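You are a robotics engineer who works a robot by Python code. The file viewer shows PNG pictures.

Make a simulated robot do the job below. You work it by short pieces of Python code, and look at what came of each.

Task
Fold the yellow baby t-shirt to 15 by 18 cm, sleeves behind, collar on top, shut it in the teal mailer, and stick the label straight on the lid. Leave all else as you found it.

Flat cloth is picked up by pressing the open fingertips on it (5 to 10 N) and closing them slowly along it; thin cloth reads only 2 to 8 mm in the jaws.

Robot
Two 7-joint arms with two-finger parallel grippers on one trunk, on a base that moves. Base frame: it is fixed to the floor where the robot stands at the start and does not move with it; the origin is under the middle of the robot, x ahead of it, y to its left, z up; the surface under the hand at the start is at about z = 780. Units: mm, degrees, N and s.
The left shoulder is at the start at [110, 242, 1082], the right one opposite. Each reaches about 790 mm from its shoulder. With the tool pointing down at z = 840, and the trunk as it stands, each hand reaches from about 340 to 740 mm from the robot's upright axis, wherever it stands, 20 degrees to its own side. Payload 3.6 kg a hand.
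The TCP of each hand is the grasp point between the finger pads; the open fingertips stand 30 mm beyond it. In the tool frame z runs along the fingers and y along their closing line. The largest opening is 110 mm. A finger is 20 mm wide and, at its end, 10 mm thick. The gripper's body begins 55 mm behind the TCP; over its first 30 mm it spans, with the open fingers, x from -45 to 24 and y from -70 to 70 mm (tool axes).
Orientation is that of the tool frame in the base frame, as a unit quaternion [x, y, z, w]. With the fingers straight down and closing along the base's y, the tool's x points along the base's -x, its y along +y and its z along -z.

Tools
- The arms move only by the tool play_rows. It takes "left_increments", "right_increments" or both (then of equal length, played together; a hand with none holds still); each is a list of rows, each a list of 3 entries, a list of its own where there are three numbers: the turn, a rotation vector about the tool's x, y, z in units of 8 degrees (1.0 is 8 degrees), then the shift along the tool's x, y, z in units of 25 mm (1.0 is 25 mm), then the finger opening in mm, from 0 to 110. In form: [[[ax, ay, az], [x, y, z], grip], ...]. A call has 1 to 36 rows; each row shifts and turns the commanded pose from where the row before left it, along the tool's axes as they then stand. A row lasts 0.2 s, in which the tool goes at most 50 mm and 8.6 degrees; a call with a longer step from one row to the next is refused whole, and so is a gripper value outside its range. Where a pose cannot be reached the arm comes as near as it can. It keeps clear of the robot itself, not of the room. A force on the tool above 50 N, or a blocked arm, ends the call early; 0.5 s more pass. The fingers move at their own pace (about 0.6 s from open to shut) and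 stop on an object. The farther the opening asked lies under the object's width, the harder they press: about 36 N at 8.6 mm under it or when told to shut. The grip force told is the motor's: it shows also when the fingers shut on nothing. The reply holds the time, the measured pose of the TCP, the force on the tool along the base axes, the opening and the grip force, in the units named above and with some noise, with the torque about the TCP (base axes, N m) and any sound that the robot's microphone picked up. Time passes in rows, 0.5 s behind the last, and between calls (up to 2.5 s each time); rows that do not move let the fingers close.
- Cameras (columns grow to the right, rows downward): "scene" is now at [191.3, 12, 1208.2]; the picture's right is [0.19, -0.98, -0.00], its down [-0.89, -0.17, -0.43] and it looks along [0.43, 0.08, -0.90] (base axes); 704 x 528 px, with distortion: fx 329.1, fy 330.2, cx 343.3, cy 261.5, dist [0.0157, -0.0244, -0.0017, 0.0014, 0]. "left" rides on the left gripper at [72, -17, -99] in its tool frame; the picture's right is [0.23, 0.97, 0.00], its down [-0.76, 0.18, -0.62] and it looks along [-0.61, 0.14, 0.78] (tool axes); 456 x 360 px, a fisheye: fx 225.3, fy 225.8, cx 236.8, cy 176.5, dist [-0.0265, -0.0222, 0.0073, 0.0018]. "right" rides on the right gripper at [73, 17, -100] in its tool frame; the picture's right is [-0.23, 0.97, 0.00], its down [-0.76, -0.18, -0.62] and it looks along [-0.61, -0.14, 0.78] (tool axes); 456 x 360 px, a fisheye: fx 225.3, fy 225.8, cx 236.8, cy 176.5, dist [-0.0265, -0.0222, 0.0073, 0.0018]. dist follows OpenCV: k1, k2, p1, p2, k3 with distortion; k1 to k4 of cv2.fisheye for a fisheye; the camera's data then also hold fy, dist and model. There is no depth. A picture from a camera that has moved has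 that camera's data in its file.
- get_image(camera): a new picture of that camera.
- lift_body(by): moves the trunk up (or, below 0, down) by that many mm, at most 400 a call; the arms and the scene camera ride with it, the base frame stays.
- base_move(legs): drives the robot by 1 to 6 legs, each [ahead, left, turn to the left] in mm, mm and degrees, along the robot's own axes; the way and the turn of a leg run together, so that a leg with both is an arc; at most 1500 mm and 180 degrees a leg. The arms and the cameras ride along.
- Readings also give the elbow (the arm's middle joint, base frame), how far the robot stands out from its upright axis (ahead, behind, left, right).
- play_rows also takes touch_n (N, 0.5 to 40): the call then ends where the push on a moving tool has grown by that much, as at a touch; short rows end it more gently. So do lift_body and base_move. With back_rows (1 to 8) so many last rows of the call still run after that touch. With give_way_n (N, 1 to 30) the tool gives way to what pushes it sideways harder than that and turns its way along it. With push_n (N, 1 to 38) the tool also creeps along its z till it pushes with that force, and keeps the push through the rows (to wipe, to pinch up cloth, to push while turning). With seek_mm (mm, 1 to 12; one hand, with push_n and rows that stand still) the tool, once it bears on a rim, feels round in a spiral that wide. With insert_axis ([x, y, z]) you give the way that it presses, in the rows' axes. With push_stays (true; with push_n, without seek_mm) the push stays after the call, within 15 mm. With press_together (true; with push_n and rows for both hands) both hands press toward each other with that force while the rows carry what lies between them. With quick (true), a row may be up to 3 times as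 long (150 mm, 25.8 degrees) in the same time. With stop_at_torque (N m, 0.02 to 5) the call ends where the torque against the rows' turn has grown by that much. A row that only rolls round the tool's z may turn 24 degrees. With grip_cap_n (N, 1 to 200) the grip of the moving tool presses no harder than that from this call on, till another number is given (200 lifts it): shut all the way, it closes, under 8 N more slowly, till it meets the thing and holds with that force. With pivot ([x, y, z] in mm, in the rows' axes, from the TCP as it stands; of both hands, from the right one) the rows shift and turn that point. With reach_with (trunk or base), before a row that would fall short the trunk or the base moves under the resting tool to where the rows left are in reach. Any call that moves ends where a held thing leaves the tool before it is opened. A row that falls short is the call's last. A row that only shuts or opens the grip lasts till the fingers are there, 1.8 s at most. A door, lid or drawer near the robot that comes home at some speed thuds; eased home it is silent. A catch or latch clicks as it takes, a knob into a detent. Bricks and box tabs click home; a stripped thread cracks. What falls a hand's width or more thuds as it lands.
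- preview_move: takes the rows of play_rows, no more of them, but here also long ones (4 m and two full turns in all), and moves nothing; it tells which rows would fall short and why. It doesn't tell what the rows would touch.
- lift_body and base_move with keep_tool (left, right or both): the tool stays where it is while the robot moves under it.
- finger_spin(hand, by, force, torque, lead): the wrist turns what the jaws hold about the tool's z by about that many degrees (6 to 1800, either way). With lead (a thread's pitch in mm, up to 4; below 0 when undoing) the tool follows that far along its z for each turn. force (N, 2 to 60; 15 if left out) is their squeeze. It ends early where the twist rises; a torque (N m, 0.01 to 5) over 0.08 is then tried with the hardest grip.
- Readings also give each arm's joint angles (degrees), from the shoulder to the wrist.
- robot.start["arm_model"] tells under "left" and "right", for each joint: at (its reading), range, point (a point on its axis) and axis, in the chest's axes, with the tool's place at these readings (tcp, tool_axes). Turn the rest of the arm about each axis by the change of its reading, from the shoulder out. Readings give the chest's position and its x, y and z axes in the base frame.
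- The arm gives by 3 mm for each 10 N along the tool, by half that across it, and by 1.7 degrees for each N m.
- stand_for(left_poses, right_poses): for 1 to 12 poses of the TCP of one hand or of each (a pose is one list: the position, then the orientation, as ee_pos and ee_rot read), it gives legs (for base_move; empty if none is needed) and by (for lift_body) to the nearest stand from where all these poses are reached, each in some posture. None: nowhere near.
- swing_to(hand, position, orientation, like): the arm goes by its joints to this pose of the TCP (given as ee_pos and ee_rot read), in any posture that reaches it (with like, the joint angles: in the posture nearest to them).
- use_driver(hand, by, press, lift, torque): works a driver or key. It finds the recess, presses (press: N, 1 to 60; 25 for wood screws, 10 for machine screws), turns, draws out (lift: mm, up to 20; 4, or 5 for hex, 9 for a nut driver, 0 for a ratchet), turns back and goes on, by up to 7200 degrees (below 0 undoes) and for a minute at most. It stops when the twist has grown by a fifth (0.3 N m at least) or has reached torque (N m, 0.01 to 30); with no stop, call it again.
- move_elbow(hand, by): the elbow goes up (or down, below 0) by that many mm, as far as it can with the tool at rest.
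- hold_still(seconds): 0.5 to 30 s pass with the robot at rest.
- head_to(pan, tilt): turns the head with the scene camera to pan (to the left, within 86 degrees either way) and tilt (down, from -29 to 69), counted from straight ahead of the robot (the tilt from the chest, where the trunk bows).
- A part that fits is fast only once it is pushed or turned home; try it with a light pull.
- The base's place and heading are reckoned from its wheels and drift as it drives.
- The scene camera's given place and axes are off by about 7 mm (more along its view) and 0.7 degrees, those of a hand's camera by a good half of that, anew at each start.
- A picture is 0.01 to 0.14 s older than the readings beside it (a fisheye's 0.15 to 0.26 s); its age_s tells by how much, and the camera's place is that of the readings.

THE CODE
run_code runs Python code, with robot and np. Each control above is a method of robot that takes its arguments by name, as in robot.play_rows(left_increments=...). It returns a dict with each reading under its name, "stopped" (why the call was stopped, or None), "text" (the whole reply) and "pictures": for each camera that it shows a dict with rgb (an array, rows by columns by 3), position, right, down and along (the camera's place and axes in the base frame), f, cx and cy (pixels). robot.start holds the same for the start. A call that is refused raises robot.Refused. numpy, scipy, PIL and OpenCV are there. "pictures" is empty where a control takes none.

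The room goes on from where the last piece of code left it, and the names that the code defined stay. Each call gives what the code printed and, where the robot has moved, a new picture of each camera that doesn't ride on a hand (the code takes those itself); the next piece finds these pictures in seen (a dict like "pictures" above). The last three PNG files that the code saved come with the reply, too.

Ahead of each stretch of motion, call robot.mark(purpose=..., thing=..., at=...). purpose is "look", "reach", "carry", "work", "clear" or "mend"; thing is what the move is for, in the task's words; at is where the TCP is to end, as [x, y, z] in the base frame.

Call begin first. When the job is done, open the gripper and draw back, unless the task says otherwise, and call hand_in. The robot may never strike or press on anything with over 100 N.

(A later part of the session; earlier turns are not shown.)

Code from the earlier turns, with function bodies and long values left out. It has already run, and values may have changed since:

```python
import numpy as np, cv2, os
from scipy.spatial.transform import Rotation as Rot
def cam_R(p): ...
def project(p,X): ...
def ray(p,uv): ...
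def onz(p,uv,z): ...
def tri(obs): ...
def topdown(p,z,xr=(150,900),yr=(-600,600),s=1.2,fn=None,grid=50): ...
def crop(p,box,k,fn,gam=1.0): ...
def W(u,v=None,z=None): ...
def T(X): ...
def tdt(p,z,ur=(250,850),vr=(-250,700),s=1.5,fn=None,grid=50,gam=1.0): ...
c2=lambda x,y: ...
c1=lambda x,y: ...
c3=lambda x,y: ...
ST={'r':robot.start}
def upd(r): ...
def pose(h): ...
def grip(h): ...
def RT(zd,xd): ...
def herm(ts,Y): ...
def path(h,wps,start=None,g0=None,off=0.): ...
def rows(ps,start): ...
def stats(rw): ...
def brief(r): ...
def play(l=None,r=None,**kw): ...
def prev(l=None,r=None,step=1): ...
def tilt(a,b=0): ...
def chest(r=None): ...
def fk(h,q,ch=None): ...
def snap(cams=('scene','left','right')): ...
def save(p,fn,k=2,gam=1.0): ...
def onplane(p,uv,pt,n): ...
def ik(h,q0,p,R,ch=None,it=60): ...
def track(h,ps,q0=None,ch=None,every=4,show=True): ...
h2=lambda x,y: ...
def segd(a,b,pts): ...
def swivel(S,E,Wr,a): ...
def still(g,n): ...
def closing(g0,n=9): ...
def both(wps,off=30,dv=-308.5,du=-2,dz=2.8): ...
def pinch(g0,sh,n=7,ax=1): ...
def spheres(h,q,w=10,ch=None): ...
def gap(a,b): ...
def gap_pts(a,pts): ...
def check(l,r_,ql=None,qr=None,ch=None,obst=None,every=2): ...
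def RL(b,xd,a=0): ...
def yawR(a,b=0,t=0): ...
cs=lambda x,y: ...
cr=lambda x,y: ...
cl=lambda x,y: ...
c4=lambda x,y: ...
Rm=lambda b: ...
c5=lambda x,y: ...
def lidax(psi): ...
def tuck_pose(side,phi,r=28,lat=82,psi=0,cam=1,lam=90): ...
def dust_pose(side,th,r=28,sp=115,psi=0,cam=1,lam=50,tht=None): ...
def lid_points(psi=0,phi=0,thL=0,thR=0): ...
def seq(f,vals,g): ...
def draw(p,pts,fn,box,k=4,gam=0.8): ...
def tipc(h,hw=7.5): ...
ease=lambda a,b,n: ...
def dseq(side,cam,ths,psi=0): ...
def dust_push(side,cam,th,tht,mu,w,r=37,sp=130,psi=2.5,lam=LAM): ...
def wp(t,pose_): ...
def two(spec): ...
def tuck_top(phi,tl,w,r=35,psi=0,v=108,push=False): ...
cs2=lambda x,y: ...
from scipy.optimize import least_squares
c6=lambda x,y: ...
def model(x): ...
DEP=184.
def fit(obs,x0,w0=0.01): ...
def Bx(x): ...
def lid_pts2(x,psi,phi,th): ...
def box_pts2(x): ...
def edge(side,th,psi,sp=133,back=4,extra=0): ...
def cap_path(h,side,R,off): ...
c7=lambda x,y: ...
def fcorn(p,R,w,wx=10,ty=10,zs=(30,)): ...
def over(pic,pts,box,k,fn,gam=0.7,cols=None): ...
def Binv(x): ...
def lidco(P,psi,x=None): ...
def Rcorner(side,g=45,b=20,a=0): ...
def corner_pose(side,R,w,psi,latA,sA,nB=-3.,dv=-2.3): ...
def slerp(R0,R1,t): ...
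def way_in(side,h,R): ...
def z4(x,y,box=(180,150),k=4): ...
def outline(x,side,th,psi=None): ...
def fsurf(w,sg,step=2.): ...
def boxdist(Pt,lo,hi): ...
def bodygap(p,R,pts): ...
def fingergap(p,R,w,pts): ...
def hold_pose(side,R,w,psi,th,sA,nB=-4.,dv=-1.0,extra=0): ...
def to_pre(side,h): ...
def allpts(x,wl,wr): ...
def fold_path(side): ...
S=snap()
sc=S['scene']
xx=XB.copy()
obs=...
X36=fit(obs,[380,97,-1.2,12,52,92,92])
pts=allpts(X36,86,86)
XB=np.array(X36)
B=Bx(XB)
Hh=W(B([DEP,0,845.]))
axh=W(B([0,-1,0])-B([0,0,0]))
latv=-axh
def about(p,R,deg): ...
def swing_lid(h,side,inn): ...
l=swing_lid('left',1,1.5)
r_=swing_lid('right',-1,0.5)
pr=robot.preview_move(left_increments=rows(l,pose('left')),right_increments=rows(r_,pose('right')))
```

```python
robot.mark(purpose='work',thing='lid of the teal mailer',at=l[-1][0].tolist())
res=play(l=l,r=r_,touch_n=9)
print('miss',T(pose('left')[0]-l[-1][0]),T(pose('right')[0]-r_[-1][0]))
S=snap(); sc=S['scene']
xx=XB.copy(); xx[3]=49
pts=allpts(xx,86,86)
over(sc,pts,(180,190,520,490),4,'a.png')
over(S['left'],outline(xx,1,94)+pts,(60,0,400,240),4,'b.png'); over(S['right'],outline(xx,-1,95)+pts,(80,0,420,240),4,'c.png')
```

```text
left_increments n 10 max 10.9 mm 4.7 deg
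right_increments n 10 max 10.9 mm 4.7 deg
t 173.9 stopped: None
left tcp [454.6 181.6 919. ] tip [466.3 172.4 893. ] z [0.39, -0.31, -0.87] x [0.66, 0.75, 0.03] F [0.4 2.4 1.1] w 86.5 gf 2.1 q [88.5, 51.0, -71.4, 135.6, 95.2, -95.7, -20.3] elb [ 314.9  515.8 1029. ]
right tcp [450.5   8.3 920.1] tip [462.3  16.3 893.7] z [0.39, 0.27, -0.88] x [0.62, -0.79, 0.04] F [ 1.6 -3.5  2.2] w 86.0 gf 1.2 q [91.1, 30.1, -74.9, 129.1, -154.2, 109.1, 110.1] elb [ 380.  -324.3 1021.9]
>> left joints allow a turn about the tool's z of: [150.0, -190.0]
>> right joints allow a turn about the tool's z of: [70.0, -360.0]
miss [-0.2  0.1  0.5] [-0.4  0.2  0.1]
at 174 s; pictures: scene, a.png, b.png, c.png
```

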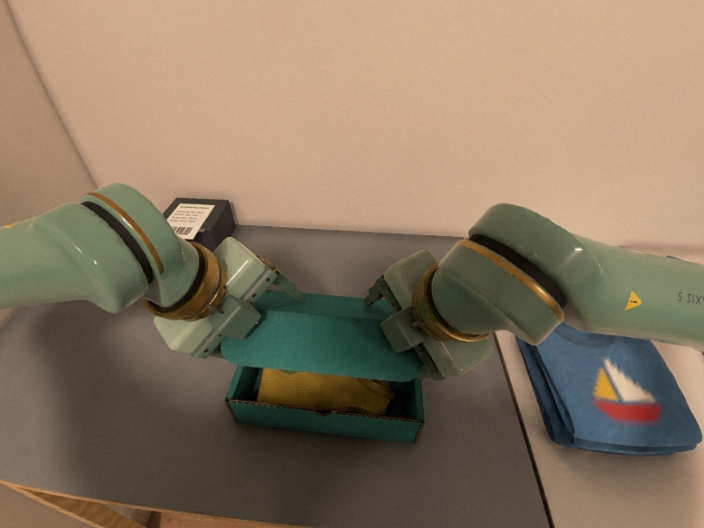

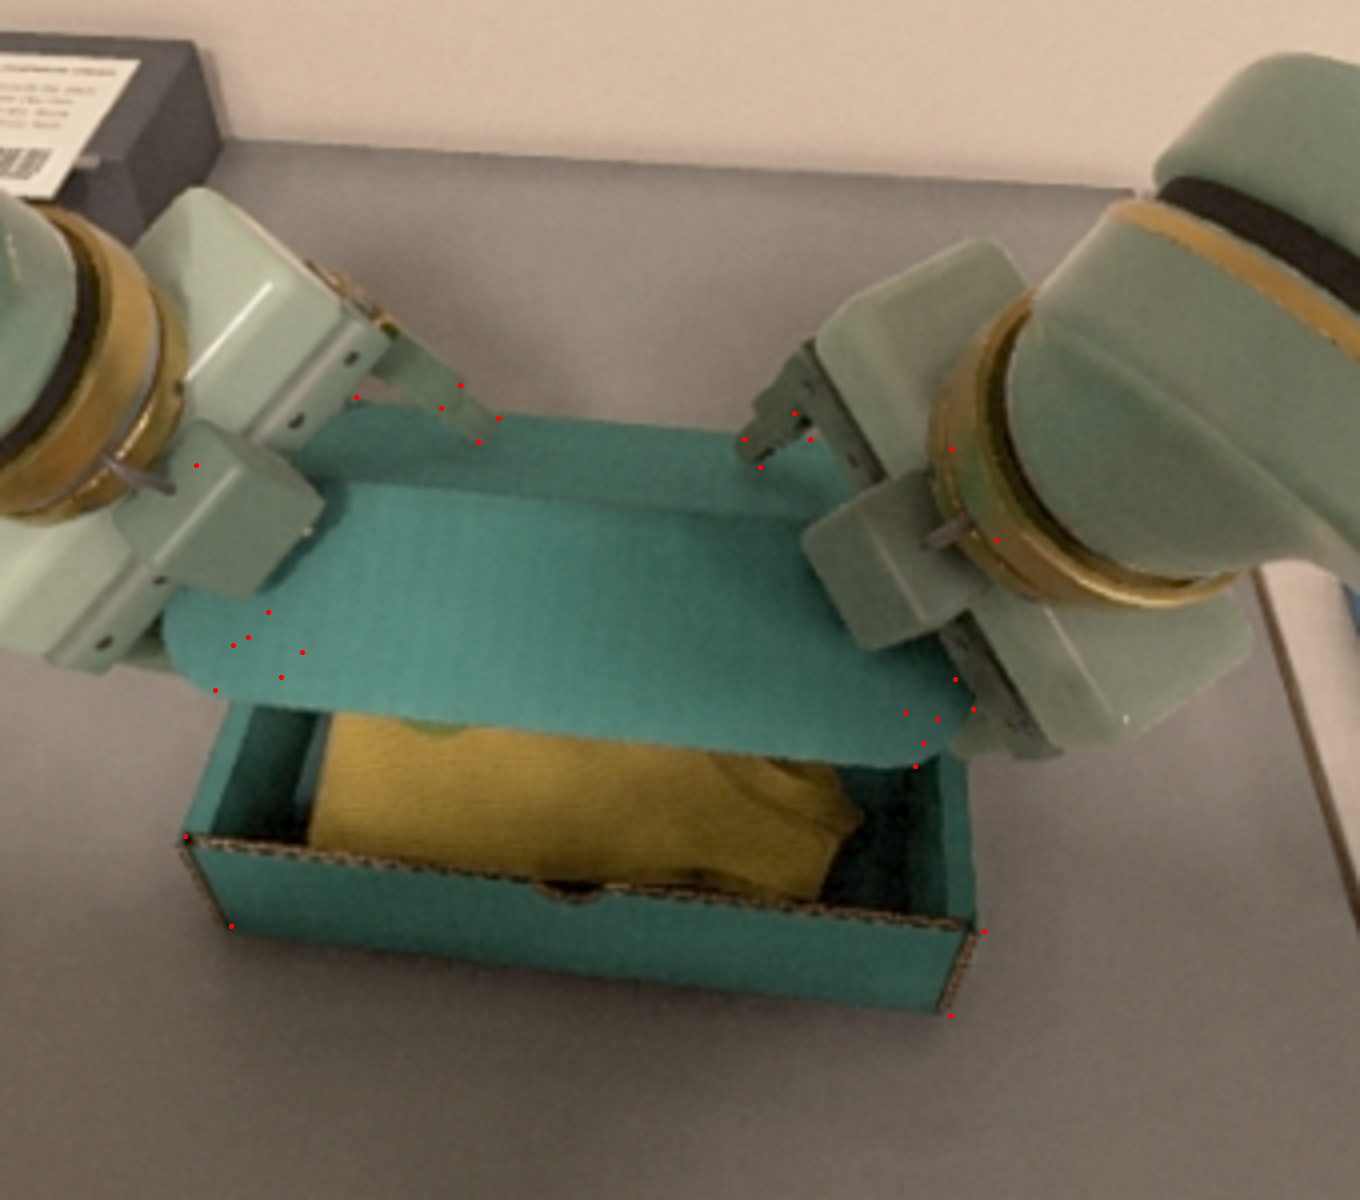

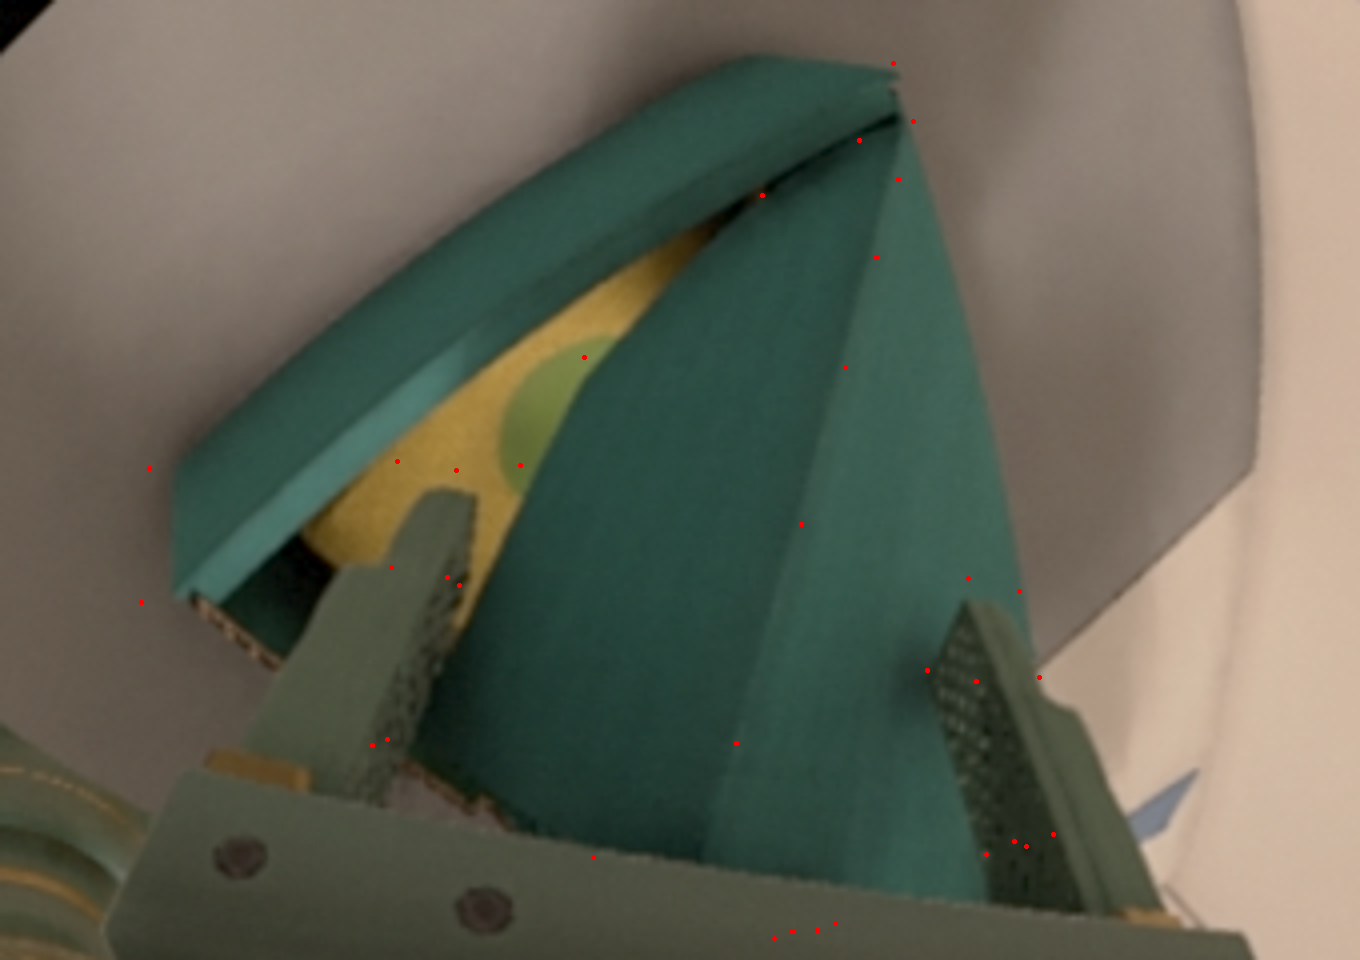

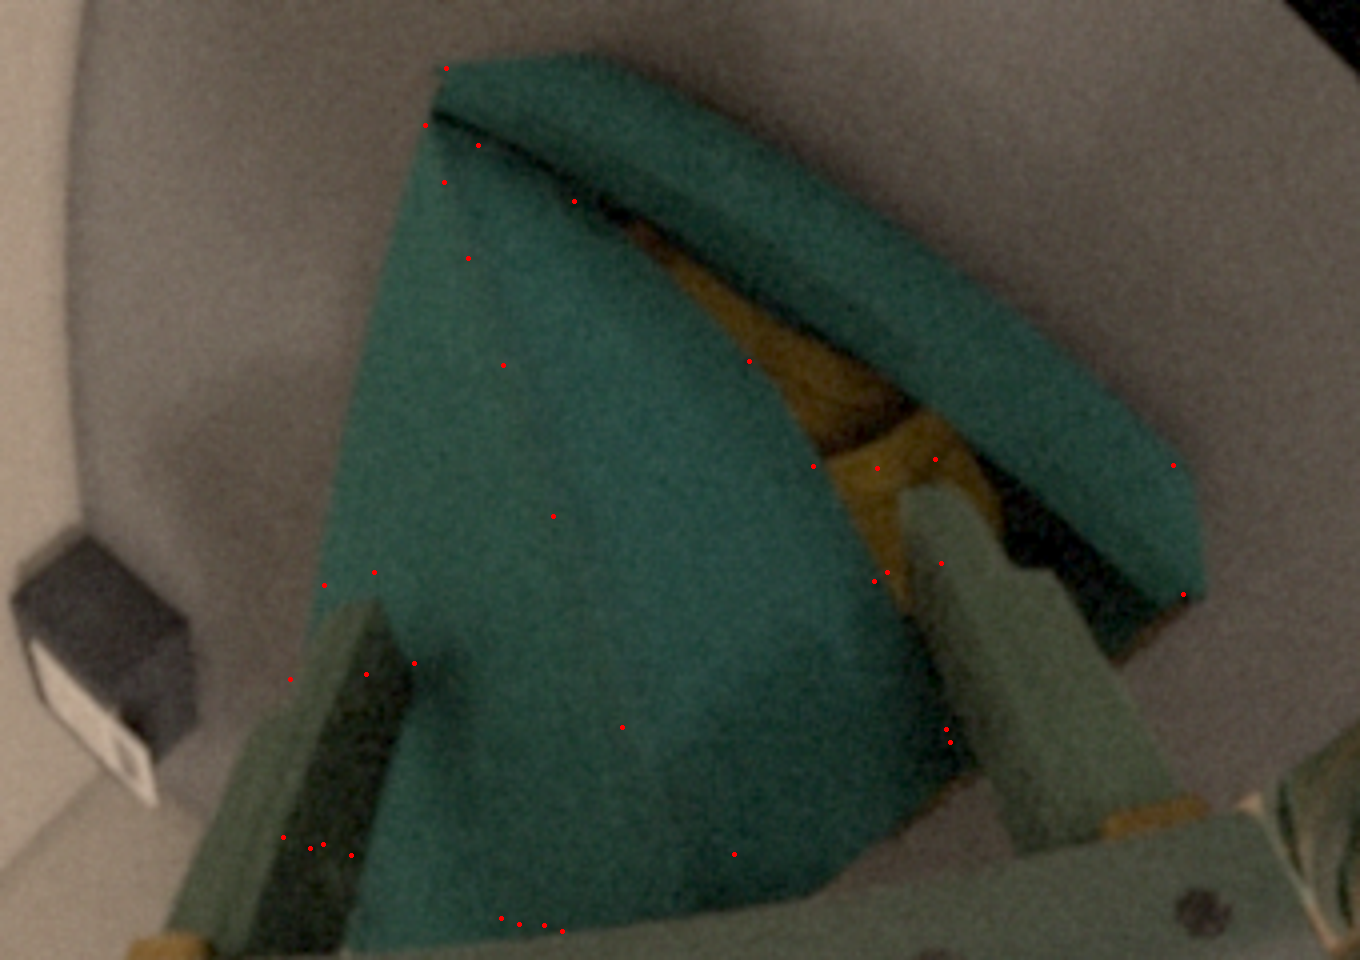

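```python
def boxco(P,x=None): return Binv(XB if x is None else x)(T(np.atleast_2d(P)))-[DEP,0,845.]
def straddle(a,b,cam,psi=64,du=72,deep=14,lat1=-15,gap1=0.):
    "rear finger on the back wall, front finger on the lid; returns p,R,w"
    zd=tilt(a,b)
    def build(v):
        yw,w=v; R=RT(zd,(cam*np.sin(yw),cam*np.cos(yw),0)); p0=W(B([DEP,0,845.]))
        F={sg:boxco(p0+fsurf(w,sg,4.)@R.T) for sg in(-1,1)}
        k1=max(F,key=lambda k:F[k][:,0].mean()); F1,F2=F[k1],F[-k1]
        tipz=F1[np.argmin(F1[:60,0])]
        d=np.array([gap1-tipz[0],lat1-tipz[1],-deep-tipz[2]])
        s,n=lidax(psi); c=(F2+d)[np.argmax((F2+d)@n)]
        return R,d,c,c@n
    f=lambda v:[build(v)[3]+1.5,build(v)[2][0]+du]
    r=least_squares(f,[0.3,95],x_scale=[0.01,1],diff_step=1e-3); R,d,c,_=build(r.x)
    return W(B(np.array([DEP,0,845.])+d)),R,r.x[1],c
qR=ST['r']['right_joint angles']; pR,RR_=pose('right')
ob=np.vstack([lid_pts2(XB,64,55,88),box_pts2(XB)])
for a,b in[(-30,15),(-25,25),(-20,30),(-15,35),(-10,40),(-30,40)]:
    for cam in(-1,1):
        p,R,w,c=straddle(a,b,cam)
        ps=[(pR+(p-pR)*t,slerp(RR_,R,t),w) for t in np.linspace(0.1,1,10)]
        o=track('right',ps,show=False); q=o[-1][0]; sp=spheres('right',q,w)
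        print(a,b,cam,'w %.0f'%w,'c',np.round(c),'tcp',np.round(T(p)),'rot %.0f'%np.degrees(Rot.from_matrix(R@RR_.T).magnitude()),np.round(q).astype(int).tolist(),'e %.0f'%max(x[1] for x in o),'body %.0f'%bodygap(p,R,ob),'umax %.0f'%(T(sp[:,:3])[:,0]+sp[:,3]).max(),'umin hand %.0f'%(T(sp[15:,:3])[:,0]-sp[15:,3]).min())
```

```text
-30 15 -1 w 95 c [-72.  20.  37.] tcp [545.  97. 881.] rot 88 [95, -9, -71, 34, -131, 133, 114] e 0 body 67 umax 690 umin hand 485
-30 15 1 w 95 c [-72.  20.  37.] tcp [545.  97. 881.] rot 115 [102, -8, -95, 34, -99, 121, -61] e 0 body 67 umax 690 umin hand 485
-25 25 -1 w 95 c [-72.  21.  37.] tcp [543.  92. 882.] rot 89 [86, 1, -59, 56, -132, 124, 130] e 0 body 59 umax 669 umin hand 485
-25 25 1 w 95 c [-72.  21.  37.] tcp [543.  92. 882.] rot 109 [98, 4, -86, 56, -97, 104, -42] e 0 body 56 umax 669 umin hand 485
-20 30 -1 w 97 c [-72.  26.  37.] tcp [542.  92. 882.] rot 92 [80, 4, -53, 66, -135, 119, 140] e 0 body 52 umax 651 umin hand 485
-20 30 1 w 97 c [-72.  26.  37.] tcp [542.  92. 882.] rot 104 [95, 10, -82, 66, -98, 95, -30] e 0 body 49 umax 653 umin hand 485
-15 35 -1 w 98 c [-72.  28.  37.] tcp [539.  90. 882.] rot 94 [75, 7, -49, 75, -137, 114, 147] e 0 body 43 umax 632 umin hand 478
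-15 35 1 w 98 c [-72.  28.  37.] tcp [539.  90. 882.] rot 100 [92, 15, -79, 75, -99, 86, -22] e 0 body 40 umax 645 umin hand 485
-10 40 -1 w 98 c [-72.  29.  37.] tcp [537.  87. 882.] rot 95 [69, 9, -45, 82, -138, 109, 151] e 0 body 29 umax 615 umin hand 466
-10 40 1 w 98 c [-72.  29.  37.] tcp [537.  87. 882.] rot 97 [89, 20, -77, 82, -99, 78, -16] e 0 body 31 umax 636 umin hand 484
-30 40 -1 w 89 c [-72.  -6.  37.] tcp [542.  73. 881.] rot 85 [79, 8, -54, 63, -122, 116, 119] e 0 body 44 umax 671 umin hand 483
-30 40 1 w 89 c [-72.  -6.  37.] tcp [542.  73. 881.] rot 118 [92, 13, -79, 63, -89, 97, -56] e 0 body 39 umax 671 umin hand 483
at 174 s; pictures: none, as the robot has not moved
```

```python
def tuckpose(R,rho,h,lat,w=0):
    "pose at which the fingers' rear face is rho in front of the hinge and their lowest corner h over the wall top"
    p0=W(B([DEP,0,845.])); F=boxco(np.vstack([p0+fsurf(w,sg,4.)[:64]@R.T for sg in(-1,1)]))
    d=np.array([-rho-F[:,0].max(),lat-F[:,1].mean(),h-F[:,2].min()])
    return W(B(np.array([DEP,0,845.])+d))
def goik(h,p,R,w):
    p0,R0=pose(h); ps=[(p0+(p-p0)*t,slerp(R0,R,t),w) for t in np.linspace(0.1,1,10)]
    o=track(h,ps,show=False); return o[-1][0],max(x[1] for x in o),np.degrees(Rot.from_matrix(R@R0.T).magnitude())
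def Rt(b,yw): y=np.radians(yw+XB[2]); return RT(W(T(B(tilt(0,b))-B([0,0,0]))) if False else B(tilt(0,b))-B([0,0,0]),(np.cos(y),np.sin(y),0))
for hs,ht,sg in(('right','left',1),('left','right',-1)):
    for a,b,cam in[(-20,35,-1),(-15,35,-1),(-15,35,1),(-10,40,-1),(-10,40,1)]:
        p,R,w,c=straddle(a,sg*b,cam*sg,lat1=-20*sg) if sg>0 else (None,)*4
        if sg<0:
            p,R,w,c=straddle(a,b,cam,lat1=-20); Q=Binv(XB)(T(p))[0]; Q[1]*=-1; p=W(B(Q))
            Mx=np.eye(3)-2*np.outer(latv,latv); R=Mx@R@np.diag([1,-1,1.])
        q,e,rot=goik(hs,p,R,w); sp=spheres(hs,q,w)
        print(hs,a,b,cam,'w %.0f rot %.0f e %.0f'%(w,rot,e),np.round(q).astype(int).tolist())
        for bt,yw in[(20,180),(20,0)]:
            Rk=Rt(-sg*bt,yw); s=''
            for rho,hh in[(225,33),(174,3)]:
                pk=tuckpose(Rk,rho,hh,-10*sg); qk,ek,rk=goik(ht,pk,Rk,0)
                s+=' %s e %.0f rot %.0f gap %.0f'%(np.round(qk).astype(int).tolist(),ek,rk,gap(sp,spheres(ht,qk,0)))
            print('    ',ht,bt,yw,s)
```

```text
right -20 35 -1 w 94 rot 91 e 0 [77, 7, -51, 71, -132, 115, 139]
     left 20 180  [104, 35, -88, 140, 111, -85, 128] e 0 rot 135 gap 134 [97, 36, -87, 130, 108, -86, 117] e 0 rot 135 gap 75
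     left 20 0  [91, 34, -76, 140, 114, -100, -47] e 0 rot 51 gap 104 [86, 34, -76, 130, 110, -99, -59] e 0 rot 51 gap 52
right -15 35 -1 w 98 rot 94 e 0 [74, 7, -49, 76, -137, 114, 147]
     left 20 180  [104, 35, -88, 140, 111, -85, 128] e 0 rot 135 gap 130 [97, 36, -87, 130, 108, -86, 117] e 0 rot 135 gap 73
     left 20 0  [91, 34, -76, 140, 114, -100, -47] e 0 rot 51 gap 98 [86, 34, -76, 130, 110, -99, -59] e 0 rot 51 gap 45
right -15 35 1 w 98 rot 100 e 0 [92, 16, -79, 76, -99, 86, -22]
     left 20 180  [104, 35, -88, 140, 111, -85, 128] e 0 rot 135 gap 130 [97, 36, -87, 130, 108, -86, 117] e 0 rot 135 gap 73
     left 20 0  [91, 34, -76, 140, 114, -100, -47] e 0 rot 51 gap 98 [86, 34, -76, 130, 110, -99, -59] e 0 rot 51 gap 45
right -10 40 -1 w 98 rot 95 e 0 [69, 10, -44, 83, -138, 109, 151]
     left 20 180  [104, 35, -88, 140, 111, -85, 128] e 0 rot 135 gap 128 [97, 36, -87, 130, 108, -86, 117] e 0 rot 135 gap 71
     left 20 0  [91, 34, -76, 140, 114, -100, -47] e 0 rot 51 gap 98 [86, 34, -76, 130, 110, -99, -59] e 0 rot 51 gap 46
right -10 40 1 w 98 rot 97 e 0 [89, 20, -77, 83, -99, 78, -16]
     left 20 180  [104, 35, -88, 140, 111, -85, 128] e 0 rot 135 gap 128 [97, 36, -87, 130, 108, -86, 117] e 0 rot 135 gap 71
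     left 20 0  [91, 34, -76, 140, 114, -100, -47] e 0 rot 51 gap 98 [86, 34, -76, 130, 110, -99, -59] e 0 rot 51 gap 46
left -20 35 -1 w 94 rot 91 e 0 [93, 26, -80, 76, 145, -97, 15]
     right 20 180  [62, 6, -42, 107, -164, 157, 166] e 151 rot 135 gap 62 [61, 5, -41, 96, -164, 150, 163] e 139 rot 135 gap 20
     right 20 0  [92, 13, -79, 127, -135, 103, 81] e 0 rot 51 gap 104 [90, 16, -81, 119, -134, 97, 72] e 0 rot 51 gap 52
left -15 35 -1 w 98 rot 94 e 0 [92, 28, -79, 81, 138, -92, 21]
     right 20 180  [62, 6, -42, 107, -164, 157, 166] e 151 rot 135 gap 56 [61, 5, -41, 96, -164, 150, 163] e 139 rot 135 gap 13
     right 20 0  [92, 13, -79, 127, -135, 103, 81] e 0 rot 51 gap 98 [90, 16, -81, 119, -134, 97, 72] e 0 rot 51 gap 45
left -15 35 1 w 98 rot 100 e 0 [82, 25, -63, 81, 133, -104, -150]
     right 20 180  [62, 6, -42, 107, -164, 157, 166] e 151 rot 135 gap 56 [61, 5, -41, 96, -164, 150, 163] e 139 rot 135 gap 13
     right 20 0  [92, 13, -79, 127, -135, 103, 81] e 0 rot 51 gap 98 [90, 16, -81, 119, -134, 97, 72] e 0 rot 51 gap 45
left -10 40 -1 w 98 rot 95 e 0 [88, 32, -75, 87, 133, -84, 20]
     right 20 180  [62, 6, -42, 107, -164, 157, 166] e 151 rot 135 gap 56 [61, 5, -41, 96, -164, 150, 163] e 139 rot 135 gap 14
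     right 20 0  [92, 13, -79, 127, -135, 103, 81] e 0 rot 51 gap 98 [90, 16, -81, 119, -134, 97, 72] e 0 rot 51 gap 46
left -10 40 1 w 98 rot 97 e 0 [79, 29, -61, 87, 128, -95, -153]
     right 20 180  [62, 6, -42, 107, -164, 157, 166] e 151 rot 135 gap 56 [61, 5, -41, 96, -164, 150, 163] e 139 rot 135 gap 14
     right 20 0  [92, 13, -79, 127, -135, 103, 81] e 0 rot 51 gap 98 [90, 16, -81, 119, -134, 97, 72] e 0 rot 51 gap 46
at 174 s; pictures: none, as the robot has not moved
```

```python
def rel(h,side):
    p0,R0=pose(h); c=fcorn(p0,R0,86); L={k:lidco(v,49.2) for k,v in c.items()}
    kB=min(L,key=lambda k:L[k][:,1].mean()); pb=c[kB][np.argmax(L[kB][:,1])]
    out=[]
    for psi,o,br in[(52,0,0),(55,2,0),(56,12,0),(58,22,2),(61,28,7),(63.5,30,11.5),(64,30,12)]:
        Q=Rot.from_rotvec(-axh*np.radians(br)).as_matrix()
        p,R=about(pb+Q@(p0-pb)+side*o*latv,Q@R0,psi-49.2); out.append((p,R,86))
        print(h,psi,np.round(fingergap(p,R,86,box_pts2(XB))),np.round(fingergap(p,R,86,lid_pts2(XB,psi,55,87))))
    return out
l=rel('left',1); r_=rel('right',-1)
pS,RS,wS,c=straddle(-15,35,1,psi=64,lat1=-32,gap1=3)
print(T(pS),wS,c)
p6,R6,_=r_[-1]; t6=T(p6+30*R6[:,2]); tS=T(pS+30*RS[:,2]); print(t6,tS)
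r2=path('right',[(3,t6+[16,-8,34],slerp(R6,RS,0.1),86),(8,t6+[52,0,52],slerp(R6,RS,0.5),92),(13,tS+[6,-18,36],slerp(R6,RS,0.93),wS),(15,tS+[4,-7,14],RS,wS),(18,tS,RS,wS)],start=(p6,R6),g0=86,off=30)
L=l+[l[-1]]*len(r2); Rr=r_+r2
print(stats(rows(L,pose('left'))),stats(rows(Rr,pose('right'))))
ob=np.vstack([lid_pts2(XB,64,55,87),box_pts2(XB)])
check(L,Rr,obst=ob,every=2)
print([np.round(fingergap(*x,ob)).tolist() for x in r2])
pr=robot.preview_move(left_increments=rows(L,pose('left')),right_increments=rows(Rr,pose('right'))); print(pr['text'])
```

```text
left 52 [82. 14.] [2. 0.]
left 55 [78.  7.] [2. 0.]
left 56 [71.  5.] [4. 7.]
left 58 [64.  3.] [ 4. 15.]
left 61 [57.  5.] [ 4. 18.]
left 63.5 [52.  6.] [ 4. 19.]
left 64 [51.  5.] [ 4. 19.]
right 52 [16. 82.] [0. 4.]
right 55 [ 9. 78.] [0. 3.]
right 56 [ 7. 71.] [6. 3.]
right 58 [ 5. 64.] [14.  4.]
right 61 [ 7. 57.] [18.  3.]
right 63.5 [ 7. 52.] [19.  4.]
right 64 [ 7. 52.] [19.  4.]
[540.3  72.1 882.6] 99.91536015473639 [-72.   10.2  36.8]
[447.4 -13.3 870.9] [533.9  88.9 858.6]
n 25 max 10.6 mm 3.0 deg n 25 max 26.4 mm 9.9 deg
2 err 0 0 arms 89 obst -5 -5 vmax 579 qL [84, 53, -72, 140, 84, -94, -19] qR [90, 31, -79, 134, -163, 109, 114]
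4 err 0 0 arms 129 obst 7 9 vmax 596 qL [82, 58, -71, 142, 82, -90, -23] qR [89, 35, -79, 137, -164, 107, 113]
6 err 0 0 arms 145 obst 8 8 vmax 601 qL [82, 59, -71, 141, 86, -89, -25] qR [88, 37, -78, 136, -159, 106, 112]
8 err 0 0 arms 146 obst 7 15 vmax 601 qL [82, 59, -71, 141, 86, -89, -25] qR [88, 38, -76, 136, -157, 105, 110]
10 err 0 0 arms 152 obst 7 37 vmax 601 qL [82, 59, -71, 141, 86, -89, -25] qR [90, 41, -72, 134, -148, 99, 99]
12 err 0 0 arms 150 obst 7 42 vmax 601 qL [82, 59, -71, 141, 86, -89, -25] qR [89, 44, -69, 130, -137, 91, 83]
14 err 0 0 arms 145 obst 7 46 vmax 601 qL [82, 59, -71, 141, 86, -89, -25] qR [89, 45, -68, 122, -123, 83, 59]
16 err 0 0 arms 134 obst 7 41 vmax 601 qL [82, 59, -71, 141, 86, -89, -25] qR [90, 42, -69, 111, -111, 81, 33]
18 err 0 0 arms 99 obst 7 28 vmax 601 qL [82, 59, -71, 141, 86, -89, -25] qR [92, 31, -72, 95, -103, 84, 5]
20 err 0 0 arms 69 obst 7 23 vmax 601 qL [82, 59, -71, 141, 86, -89, -25] qR [94, 22, -76, 82, -99, 88, -16]
22 err 0 0 arms 57 obst 7 11 vmax 601 qL [82, 59, -71, 141, 86, -89, -25] qR [93, 19, -78, 77, -98, 89, -26]
24 err 0 0 arms 51 obst 7 8 vmax 601 qL [82, 59, -71, 141, 86, -89, -25] qR [92, 18, -78, 77, -99, 87, -25]
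25 err 0 0 arms 50 obst 7 5 vmax 601 qL [82, 59, -71, 141, 86, -89, -25] qR [92, 18, -78, 77, -99, 87, -25]
[[14.0, 11.0], [27.0, 26.0], [32.0, 38.0], [35.0, 44.0], [37.0, 49.0], [40.0, 54.0], [41.0, 57.0], [42.0, 59.0], [37.0, 59.0], [27.0, 56.0], [23.0, 51.0], [22.0, 45.0], [19.0, 37.0], [12.0, 26.0], [7.0, 15.0], [7.0, 8.0], [7.0, 4.0], [6.0, 2.0]]
every row is in reach
at 174 s; pictures: scene
```

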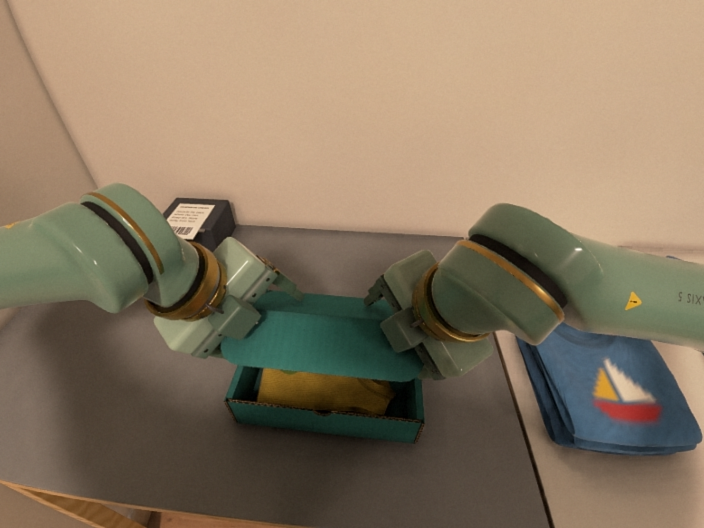

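```python
def rel(h,side):
    p0,R0=pose(h); c=fcorn(p0,R0,86); L={k:lidco(v,49.2) for k,v in c.items()}
    kB=min(L,key=lambda k:L[k][:,1].mean()); pb=c[kB][np.argmax(L[kB][:,1])]
    out=[]
    for psi,o,br in[(52,0,0),(54.5,3,0),(55.5,13,1),(57.5,23,4),(60.5,29,9),(63,31,13),(64,31,14.5)]:
        Q=Rot.from_rotvec(-axh*np.radians(br)).as_matrix()
        p,R=about(pb+Q@(p0-pb)+side*o*latv,Q@R0,psi-49.2); out.append((p,R,86))
        print(h,psi,np.round(fingergap(p,R,86,box_pts2(XB))),np.round(fingergap(p,R,86,lid_pts2(XB,psi,55,87))))
    return out
l=rel('left',1); r_=rel('right',-1)
pr=robot.preview_move(left_increments=rows(l,pose('left')),right_increments=rows(r_,pose('right'))); print(pr['text'])
if 'every row' in pr['text']:
    robot.mark(purpose='work',thing='lid of the teal mailer',at=l[-1][0].tolist())
    res=play(l=l,r=r_,touch_n=10)
    print('miss',T(pose('left')[0]-l[-1][0]),T(pose('right')[0]-r_[-1][0]))
    S=snap(); sc=S['scene']
    xx=XB.copy(); xx[3]=64; xx[4]=52; xx[5:]=87
    pts=allpts(xx,86,86)
    over(sc,pts,(180,190,520,490),4,'a.png')
    over(S['left'],outline(xx,1,87)+pts,(60,0,400,240),4,'b.png'); over(S['right'],outline(xx,-1,87)+pts,(80,0,420,240),4,'c.png')
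```

```text
left 52 [82. 14.] [2. 0.]
left 54.5 [78.  8.] [3. 0.]
left 55.5 [71.  7.] [4. 7.]
left 57.5 [64.  6.] [ 3. 15.]
left 60.5 [57.  8.] [ 4. 19.]
left 63 [52.  8.] [ 3. 20.]
left 64 [51.  8.] [ 3. 19.]
right 52 [16. 82.] [0. 4.]
right 54.5 [10. 78.] [0. 3.]
right 55.5 [ 9. 71.] [7. 3.]
right 57.5 [ 8. 64.] [15.  5.]
right 60.5 [10. 57.] [19.  3.]
right 63 [10. 52.] [20.  5.]
right 64 [ 9. 51.] [19.  5.]
every row is in reach
left_increments n 7 max 10.5 mm 2.8 deg
right_increments n 7 max 10.5 mm 2.8 deg
t 176.6 stopped: None
left tcp [440.2 212.9 896.7] tip [452.1 203.7 870.7] z [0.4, -0.31, -0.87] x [0.66, 0.75, 0.03] F [0.7 0.1 0.8] w 85.8 gf 0.4 q [82.9, 59.0, -70.8, 139.5, 90.1, -90.1, -26.0] elb [ 277.9  544.8 1022.1]
right tcp [435.  -22.  898.4] tip [446.9 -14.  872.1] z [0.4, 0.27, -0.88] x [0.62, -0.78, 0.04] F [0.6 0.3 2.5] w 86.0 gf 0.4 q [92.9, 37.7, -81.7, 135.2, -152.3, 101.0, 115.8] elb [ 361.4 -359.7 1031.9]
>> left joints allow a turn about the tool's z of: [140.0, -190.0]
>> right joints allow a turn about the tool's z of: [70.0, -360.0]
miss [-0.1 -0.1 -0.2] [0.5 0.3 0.2]
at 177 s; pictures: scene, a.png, b.png, c.png
```

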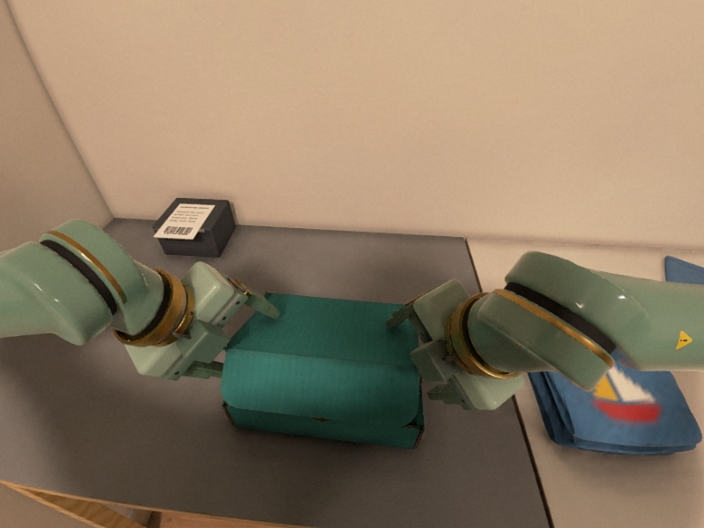

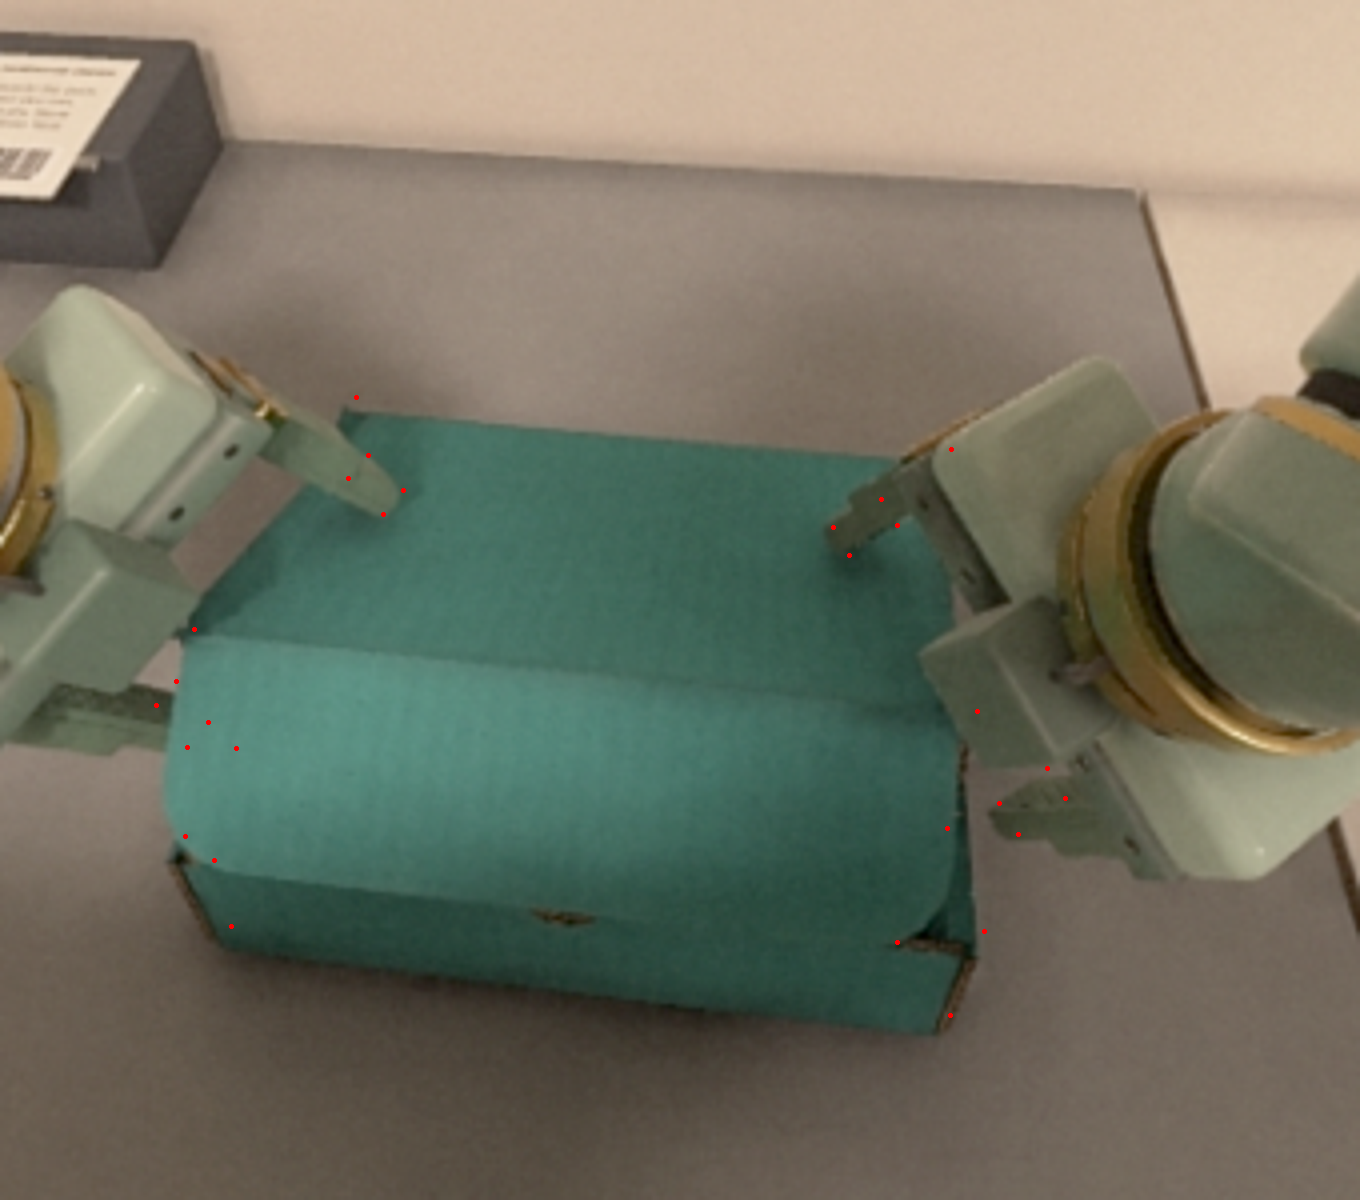

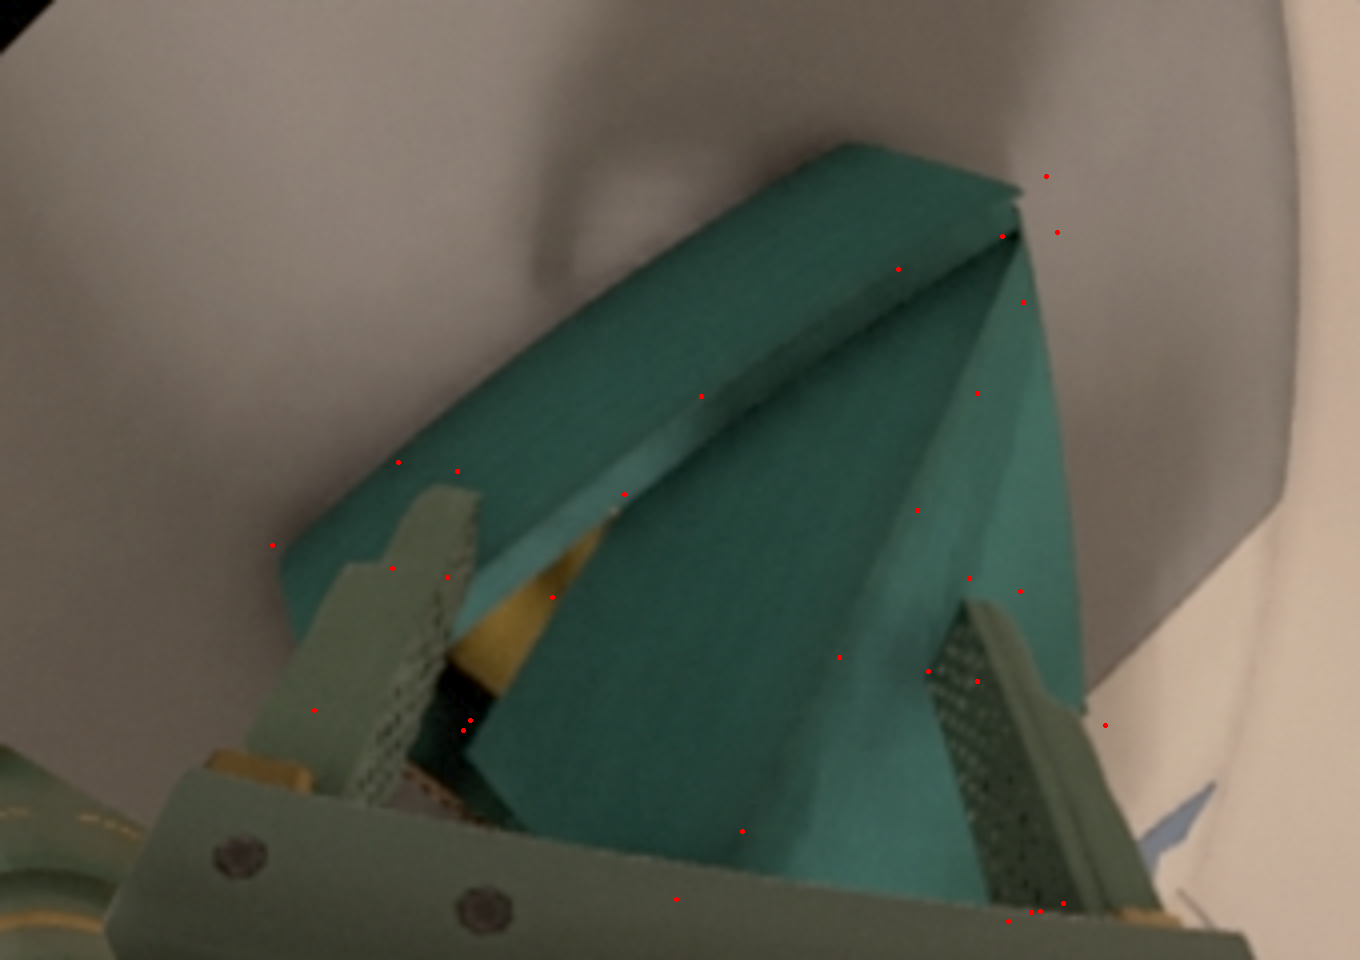

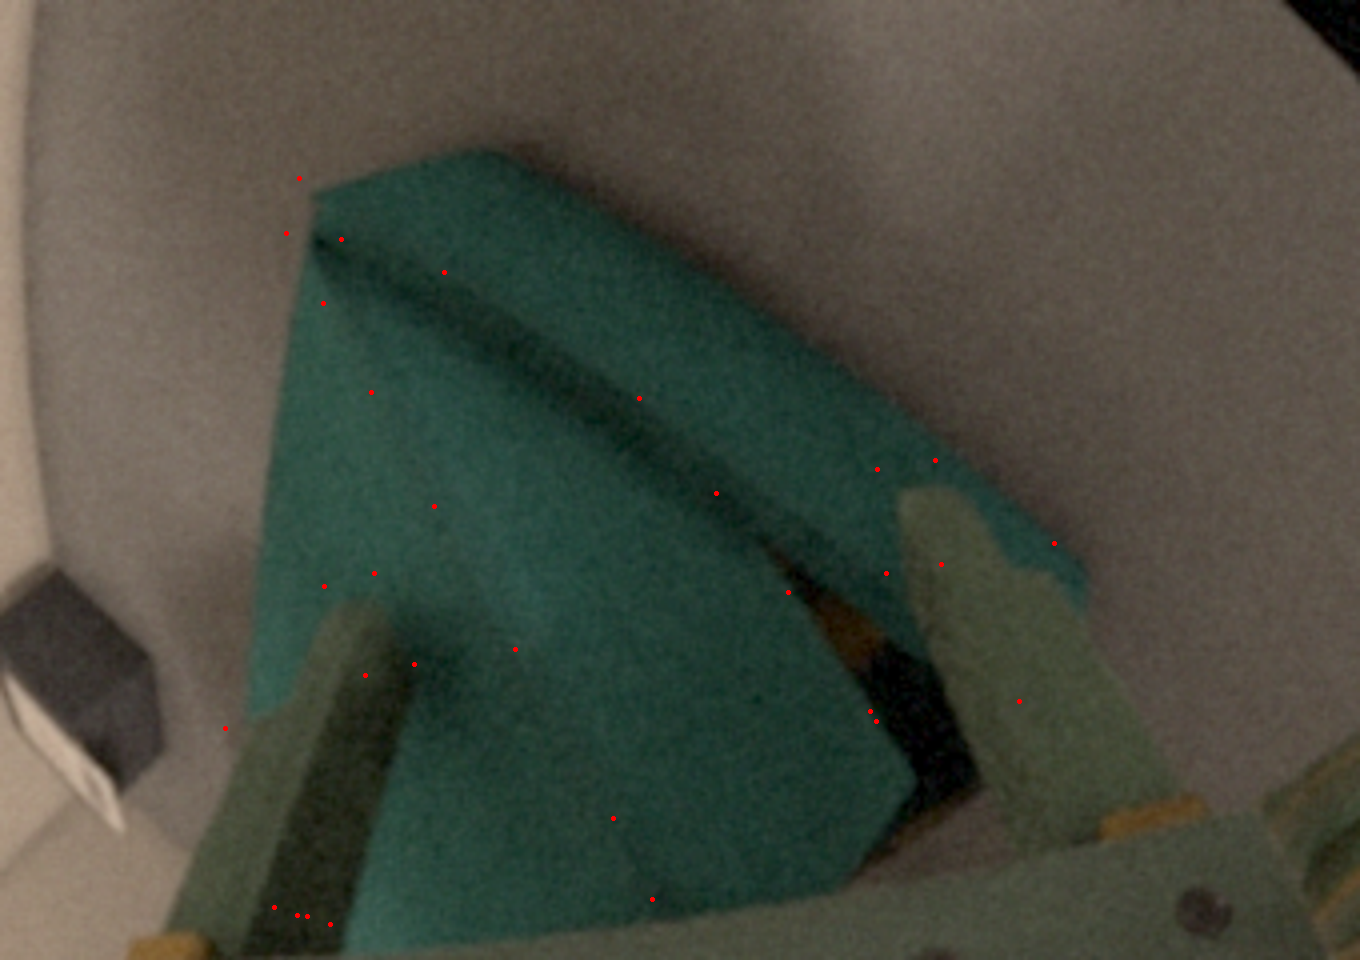

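```python
zb=lambda x,y: z4(x,y,(180,190))
obs=[(sc,'FTL',zb(168,858)),(sc,'FTR',zb(977,955)),(sc,'FBL',zb(218,945)),(sc,'FBR',zb(939,1034)),(sc,'BTL',zb(343,407)),
     (sc,'CL',zb(183,635)),(sc,'TL',zb(205,866)),(sc,'TR',zb(888,945))]
X37=fit(obs,[373,99,-1.6,63,55,87,87])
XB=np.array(X37); B=Bx(XB); Hh=W(B([DEP,0,845.])); axh=W(B([0,-1,0])-B([0,0,0])); latv=-axh
for h in('left','right'):
    c=fcorn(*pose(h),86); print(h,{k:np.round(lidco(v,XB[3])).tolist() for k,v in c.items()})
pS,RS,wS,c=straddle(-15,35,1,psi=63,du=69,lat1=-32,gap1=3)
print(T(pS),wS,c)
p6,R6=pose('right'); t6=T(p6+30*R6[:,2]); tS=T(pS+30*RS[:,2]); print(t6,tS)
r2=path('right',[(3,t6+[14,-10,34],slerp(R6,RS,0.13),86),(9,t6+[52,4,54],slerp(R6,RS,0.56),92),(14,tS+[7,-18,36],slerp(R6,RS,0.92),wS),(16,tS+[5,-7,15],slerp(R6,RS,0.99),wS),(19,tS,RS,wS)],off=30)
L=[(*pose('left'),86)]*len(r2)
print(stats(rows(r2,pose('right'))))
ob=np.vstack([lid_pts2(XB,XB[3],55,87),box_pts2(XB)])
check(L,r2,obst=ob,every=2)
print([np.round(fingergap(*x,ob)).tolist() for x in r2])
pr=robot.preview_move(right_increments=rows(r2,pose('right'))); print(pr['text'])
```

```text
fit uf,vc,yaw,psi,phi,thL,thR [372.6  99.3  -1.5  62.5  60.4  87.   87. ]
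[[0.5, -0.3], [0.1, -0.7], [0.0, 0.0], [1.2, 0.2], [0.4, 0.5], [-1.7, -0.4], [0.2, 0.0], [-0.3, 0.4]]
left {-1: [[128.0, 62.0, 123.0], [131.0, 69.0, 129.0], [117.0, 56.0, 138.0], [120.0, 63.0, 144.0]], 1: [[97.0, -2.0, 74.0], [94.0, -10.0, 69.0], [86.0, -9.0, 90.0], [83.0, -16.0, 84.0]]}
right {-1: [[97.0, -3.0, -79.0], [93.0, -10.0, -73.0], [86.0, -9.0, -94.0], [82.0, -17.0, -88.0]], 1: [[128.0, 60.0, -129.0], [132.0, 67.0, -134.0], [117.0, 53.0, -144.0], [121.0, 61.0, -150.0]]}
[535.7  75.5 882.5] 98.35116481537102 [-69.   11.6  36.8]
[446.9 -14.  872.1] [529.3  92.3 858.5]
n 19 max 25.9 mm 8.0 deg
2 err 0 0 arms 152 obst 7 30 vmax 600 qL [83, 59, -71, 139, 90, -90, -26] qR [94, 41, -78, 134, -145, 96, 107]
4 err 0 0 arms 153 obst 7 46 vmax 600 qL [83, 59, -71, 139, 90, -90, -26] qR [95, 45, -75, 131, -135, 89, 92]
6 err 0 0 arms 150 obst 7 48 vmax 600 qL [83, 59, -71, 139, 90, -90, -26] qR [94, 46, -74, 126, -125, 82, 74]
8 err 0 0 arms 145 obst 7 49 vmax 600 qL [83, 59, -71, 139, 90, -90, -26] qR [95, 45, -73, 118, -114, 79, 51]
10 err 0 0 arms 133 obst 7 43 vmax 600 qL [83, 59, -71, 139, 90, -90, -26] qR [95, 41, -74, 109, -105, 79, 29]
12 err 0 0 arms 97 obst 7 30 vmax 600 qL [83, 59, -71, 139, 90, -90, -26] qR [96, 31, -77, 95, -99, 81, 6]
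14 err 0 0 arms 65 obst 7 23 vmax 600 qL [83, 59, -71, 139, 90, -90, -26] qR [96, 22, -79, 83, -96, 84, -11]
16 err 0 0 arms 53 obst 7 12 vmax 600 qL [83, 59, -71, 139, 90, -90, -26] qR [95, 19, -81, 78, -95, 85, -21]
18 err 0 0 arms 47 obst 7 7 vmax 600 qL [83, 59, -71, 139, 90, -90, -26] qR [94, 18, -81, 78, -95, 84, -22]
19 err 0 0 arms 46 obst 7 5 vmax 600 qL [83, 59, -71, 139, 90, -90, -26] qR [93, 18, -81, 78, -95, 84, -22]
[[18.0, 11.0], [33.0, 25.0], [39.0, 37.0], [42.0, 42.0], [43.0, 47.0], [44.0, 52.0], [45.0, 56.0], [45.0, 58.0], [44.0, 59.0], [39.0, 60.0], [29.0, 56.0], [25.0, 51.0], [23.0, 45.0], [19.0, 37.0], [12.0, 26.0], [7.0, 16.0], [7.0, 9.0], [7.0, 4.0], [6.0, 1.0]]
every row is in reach
at 177 s; pictures: scene
```

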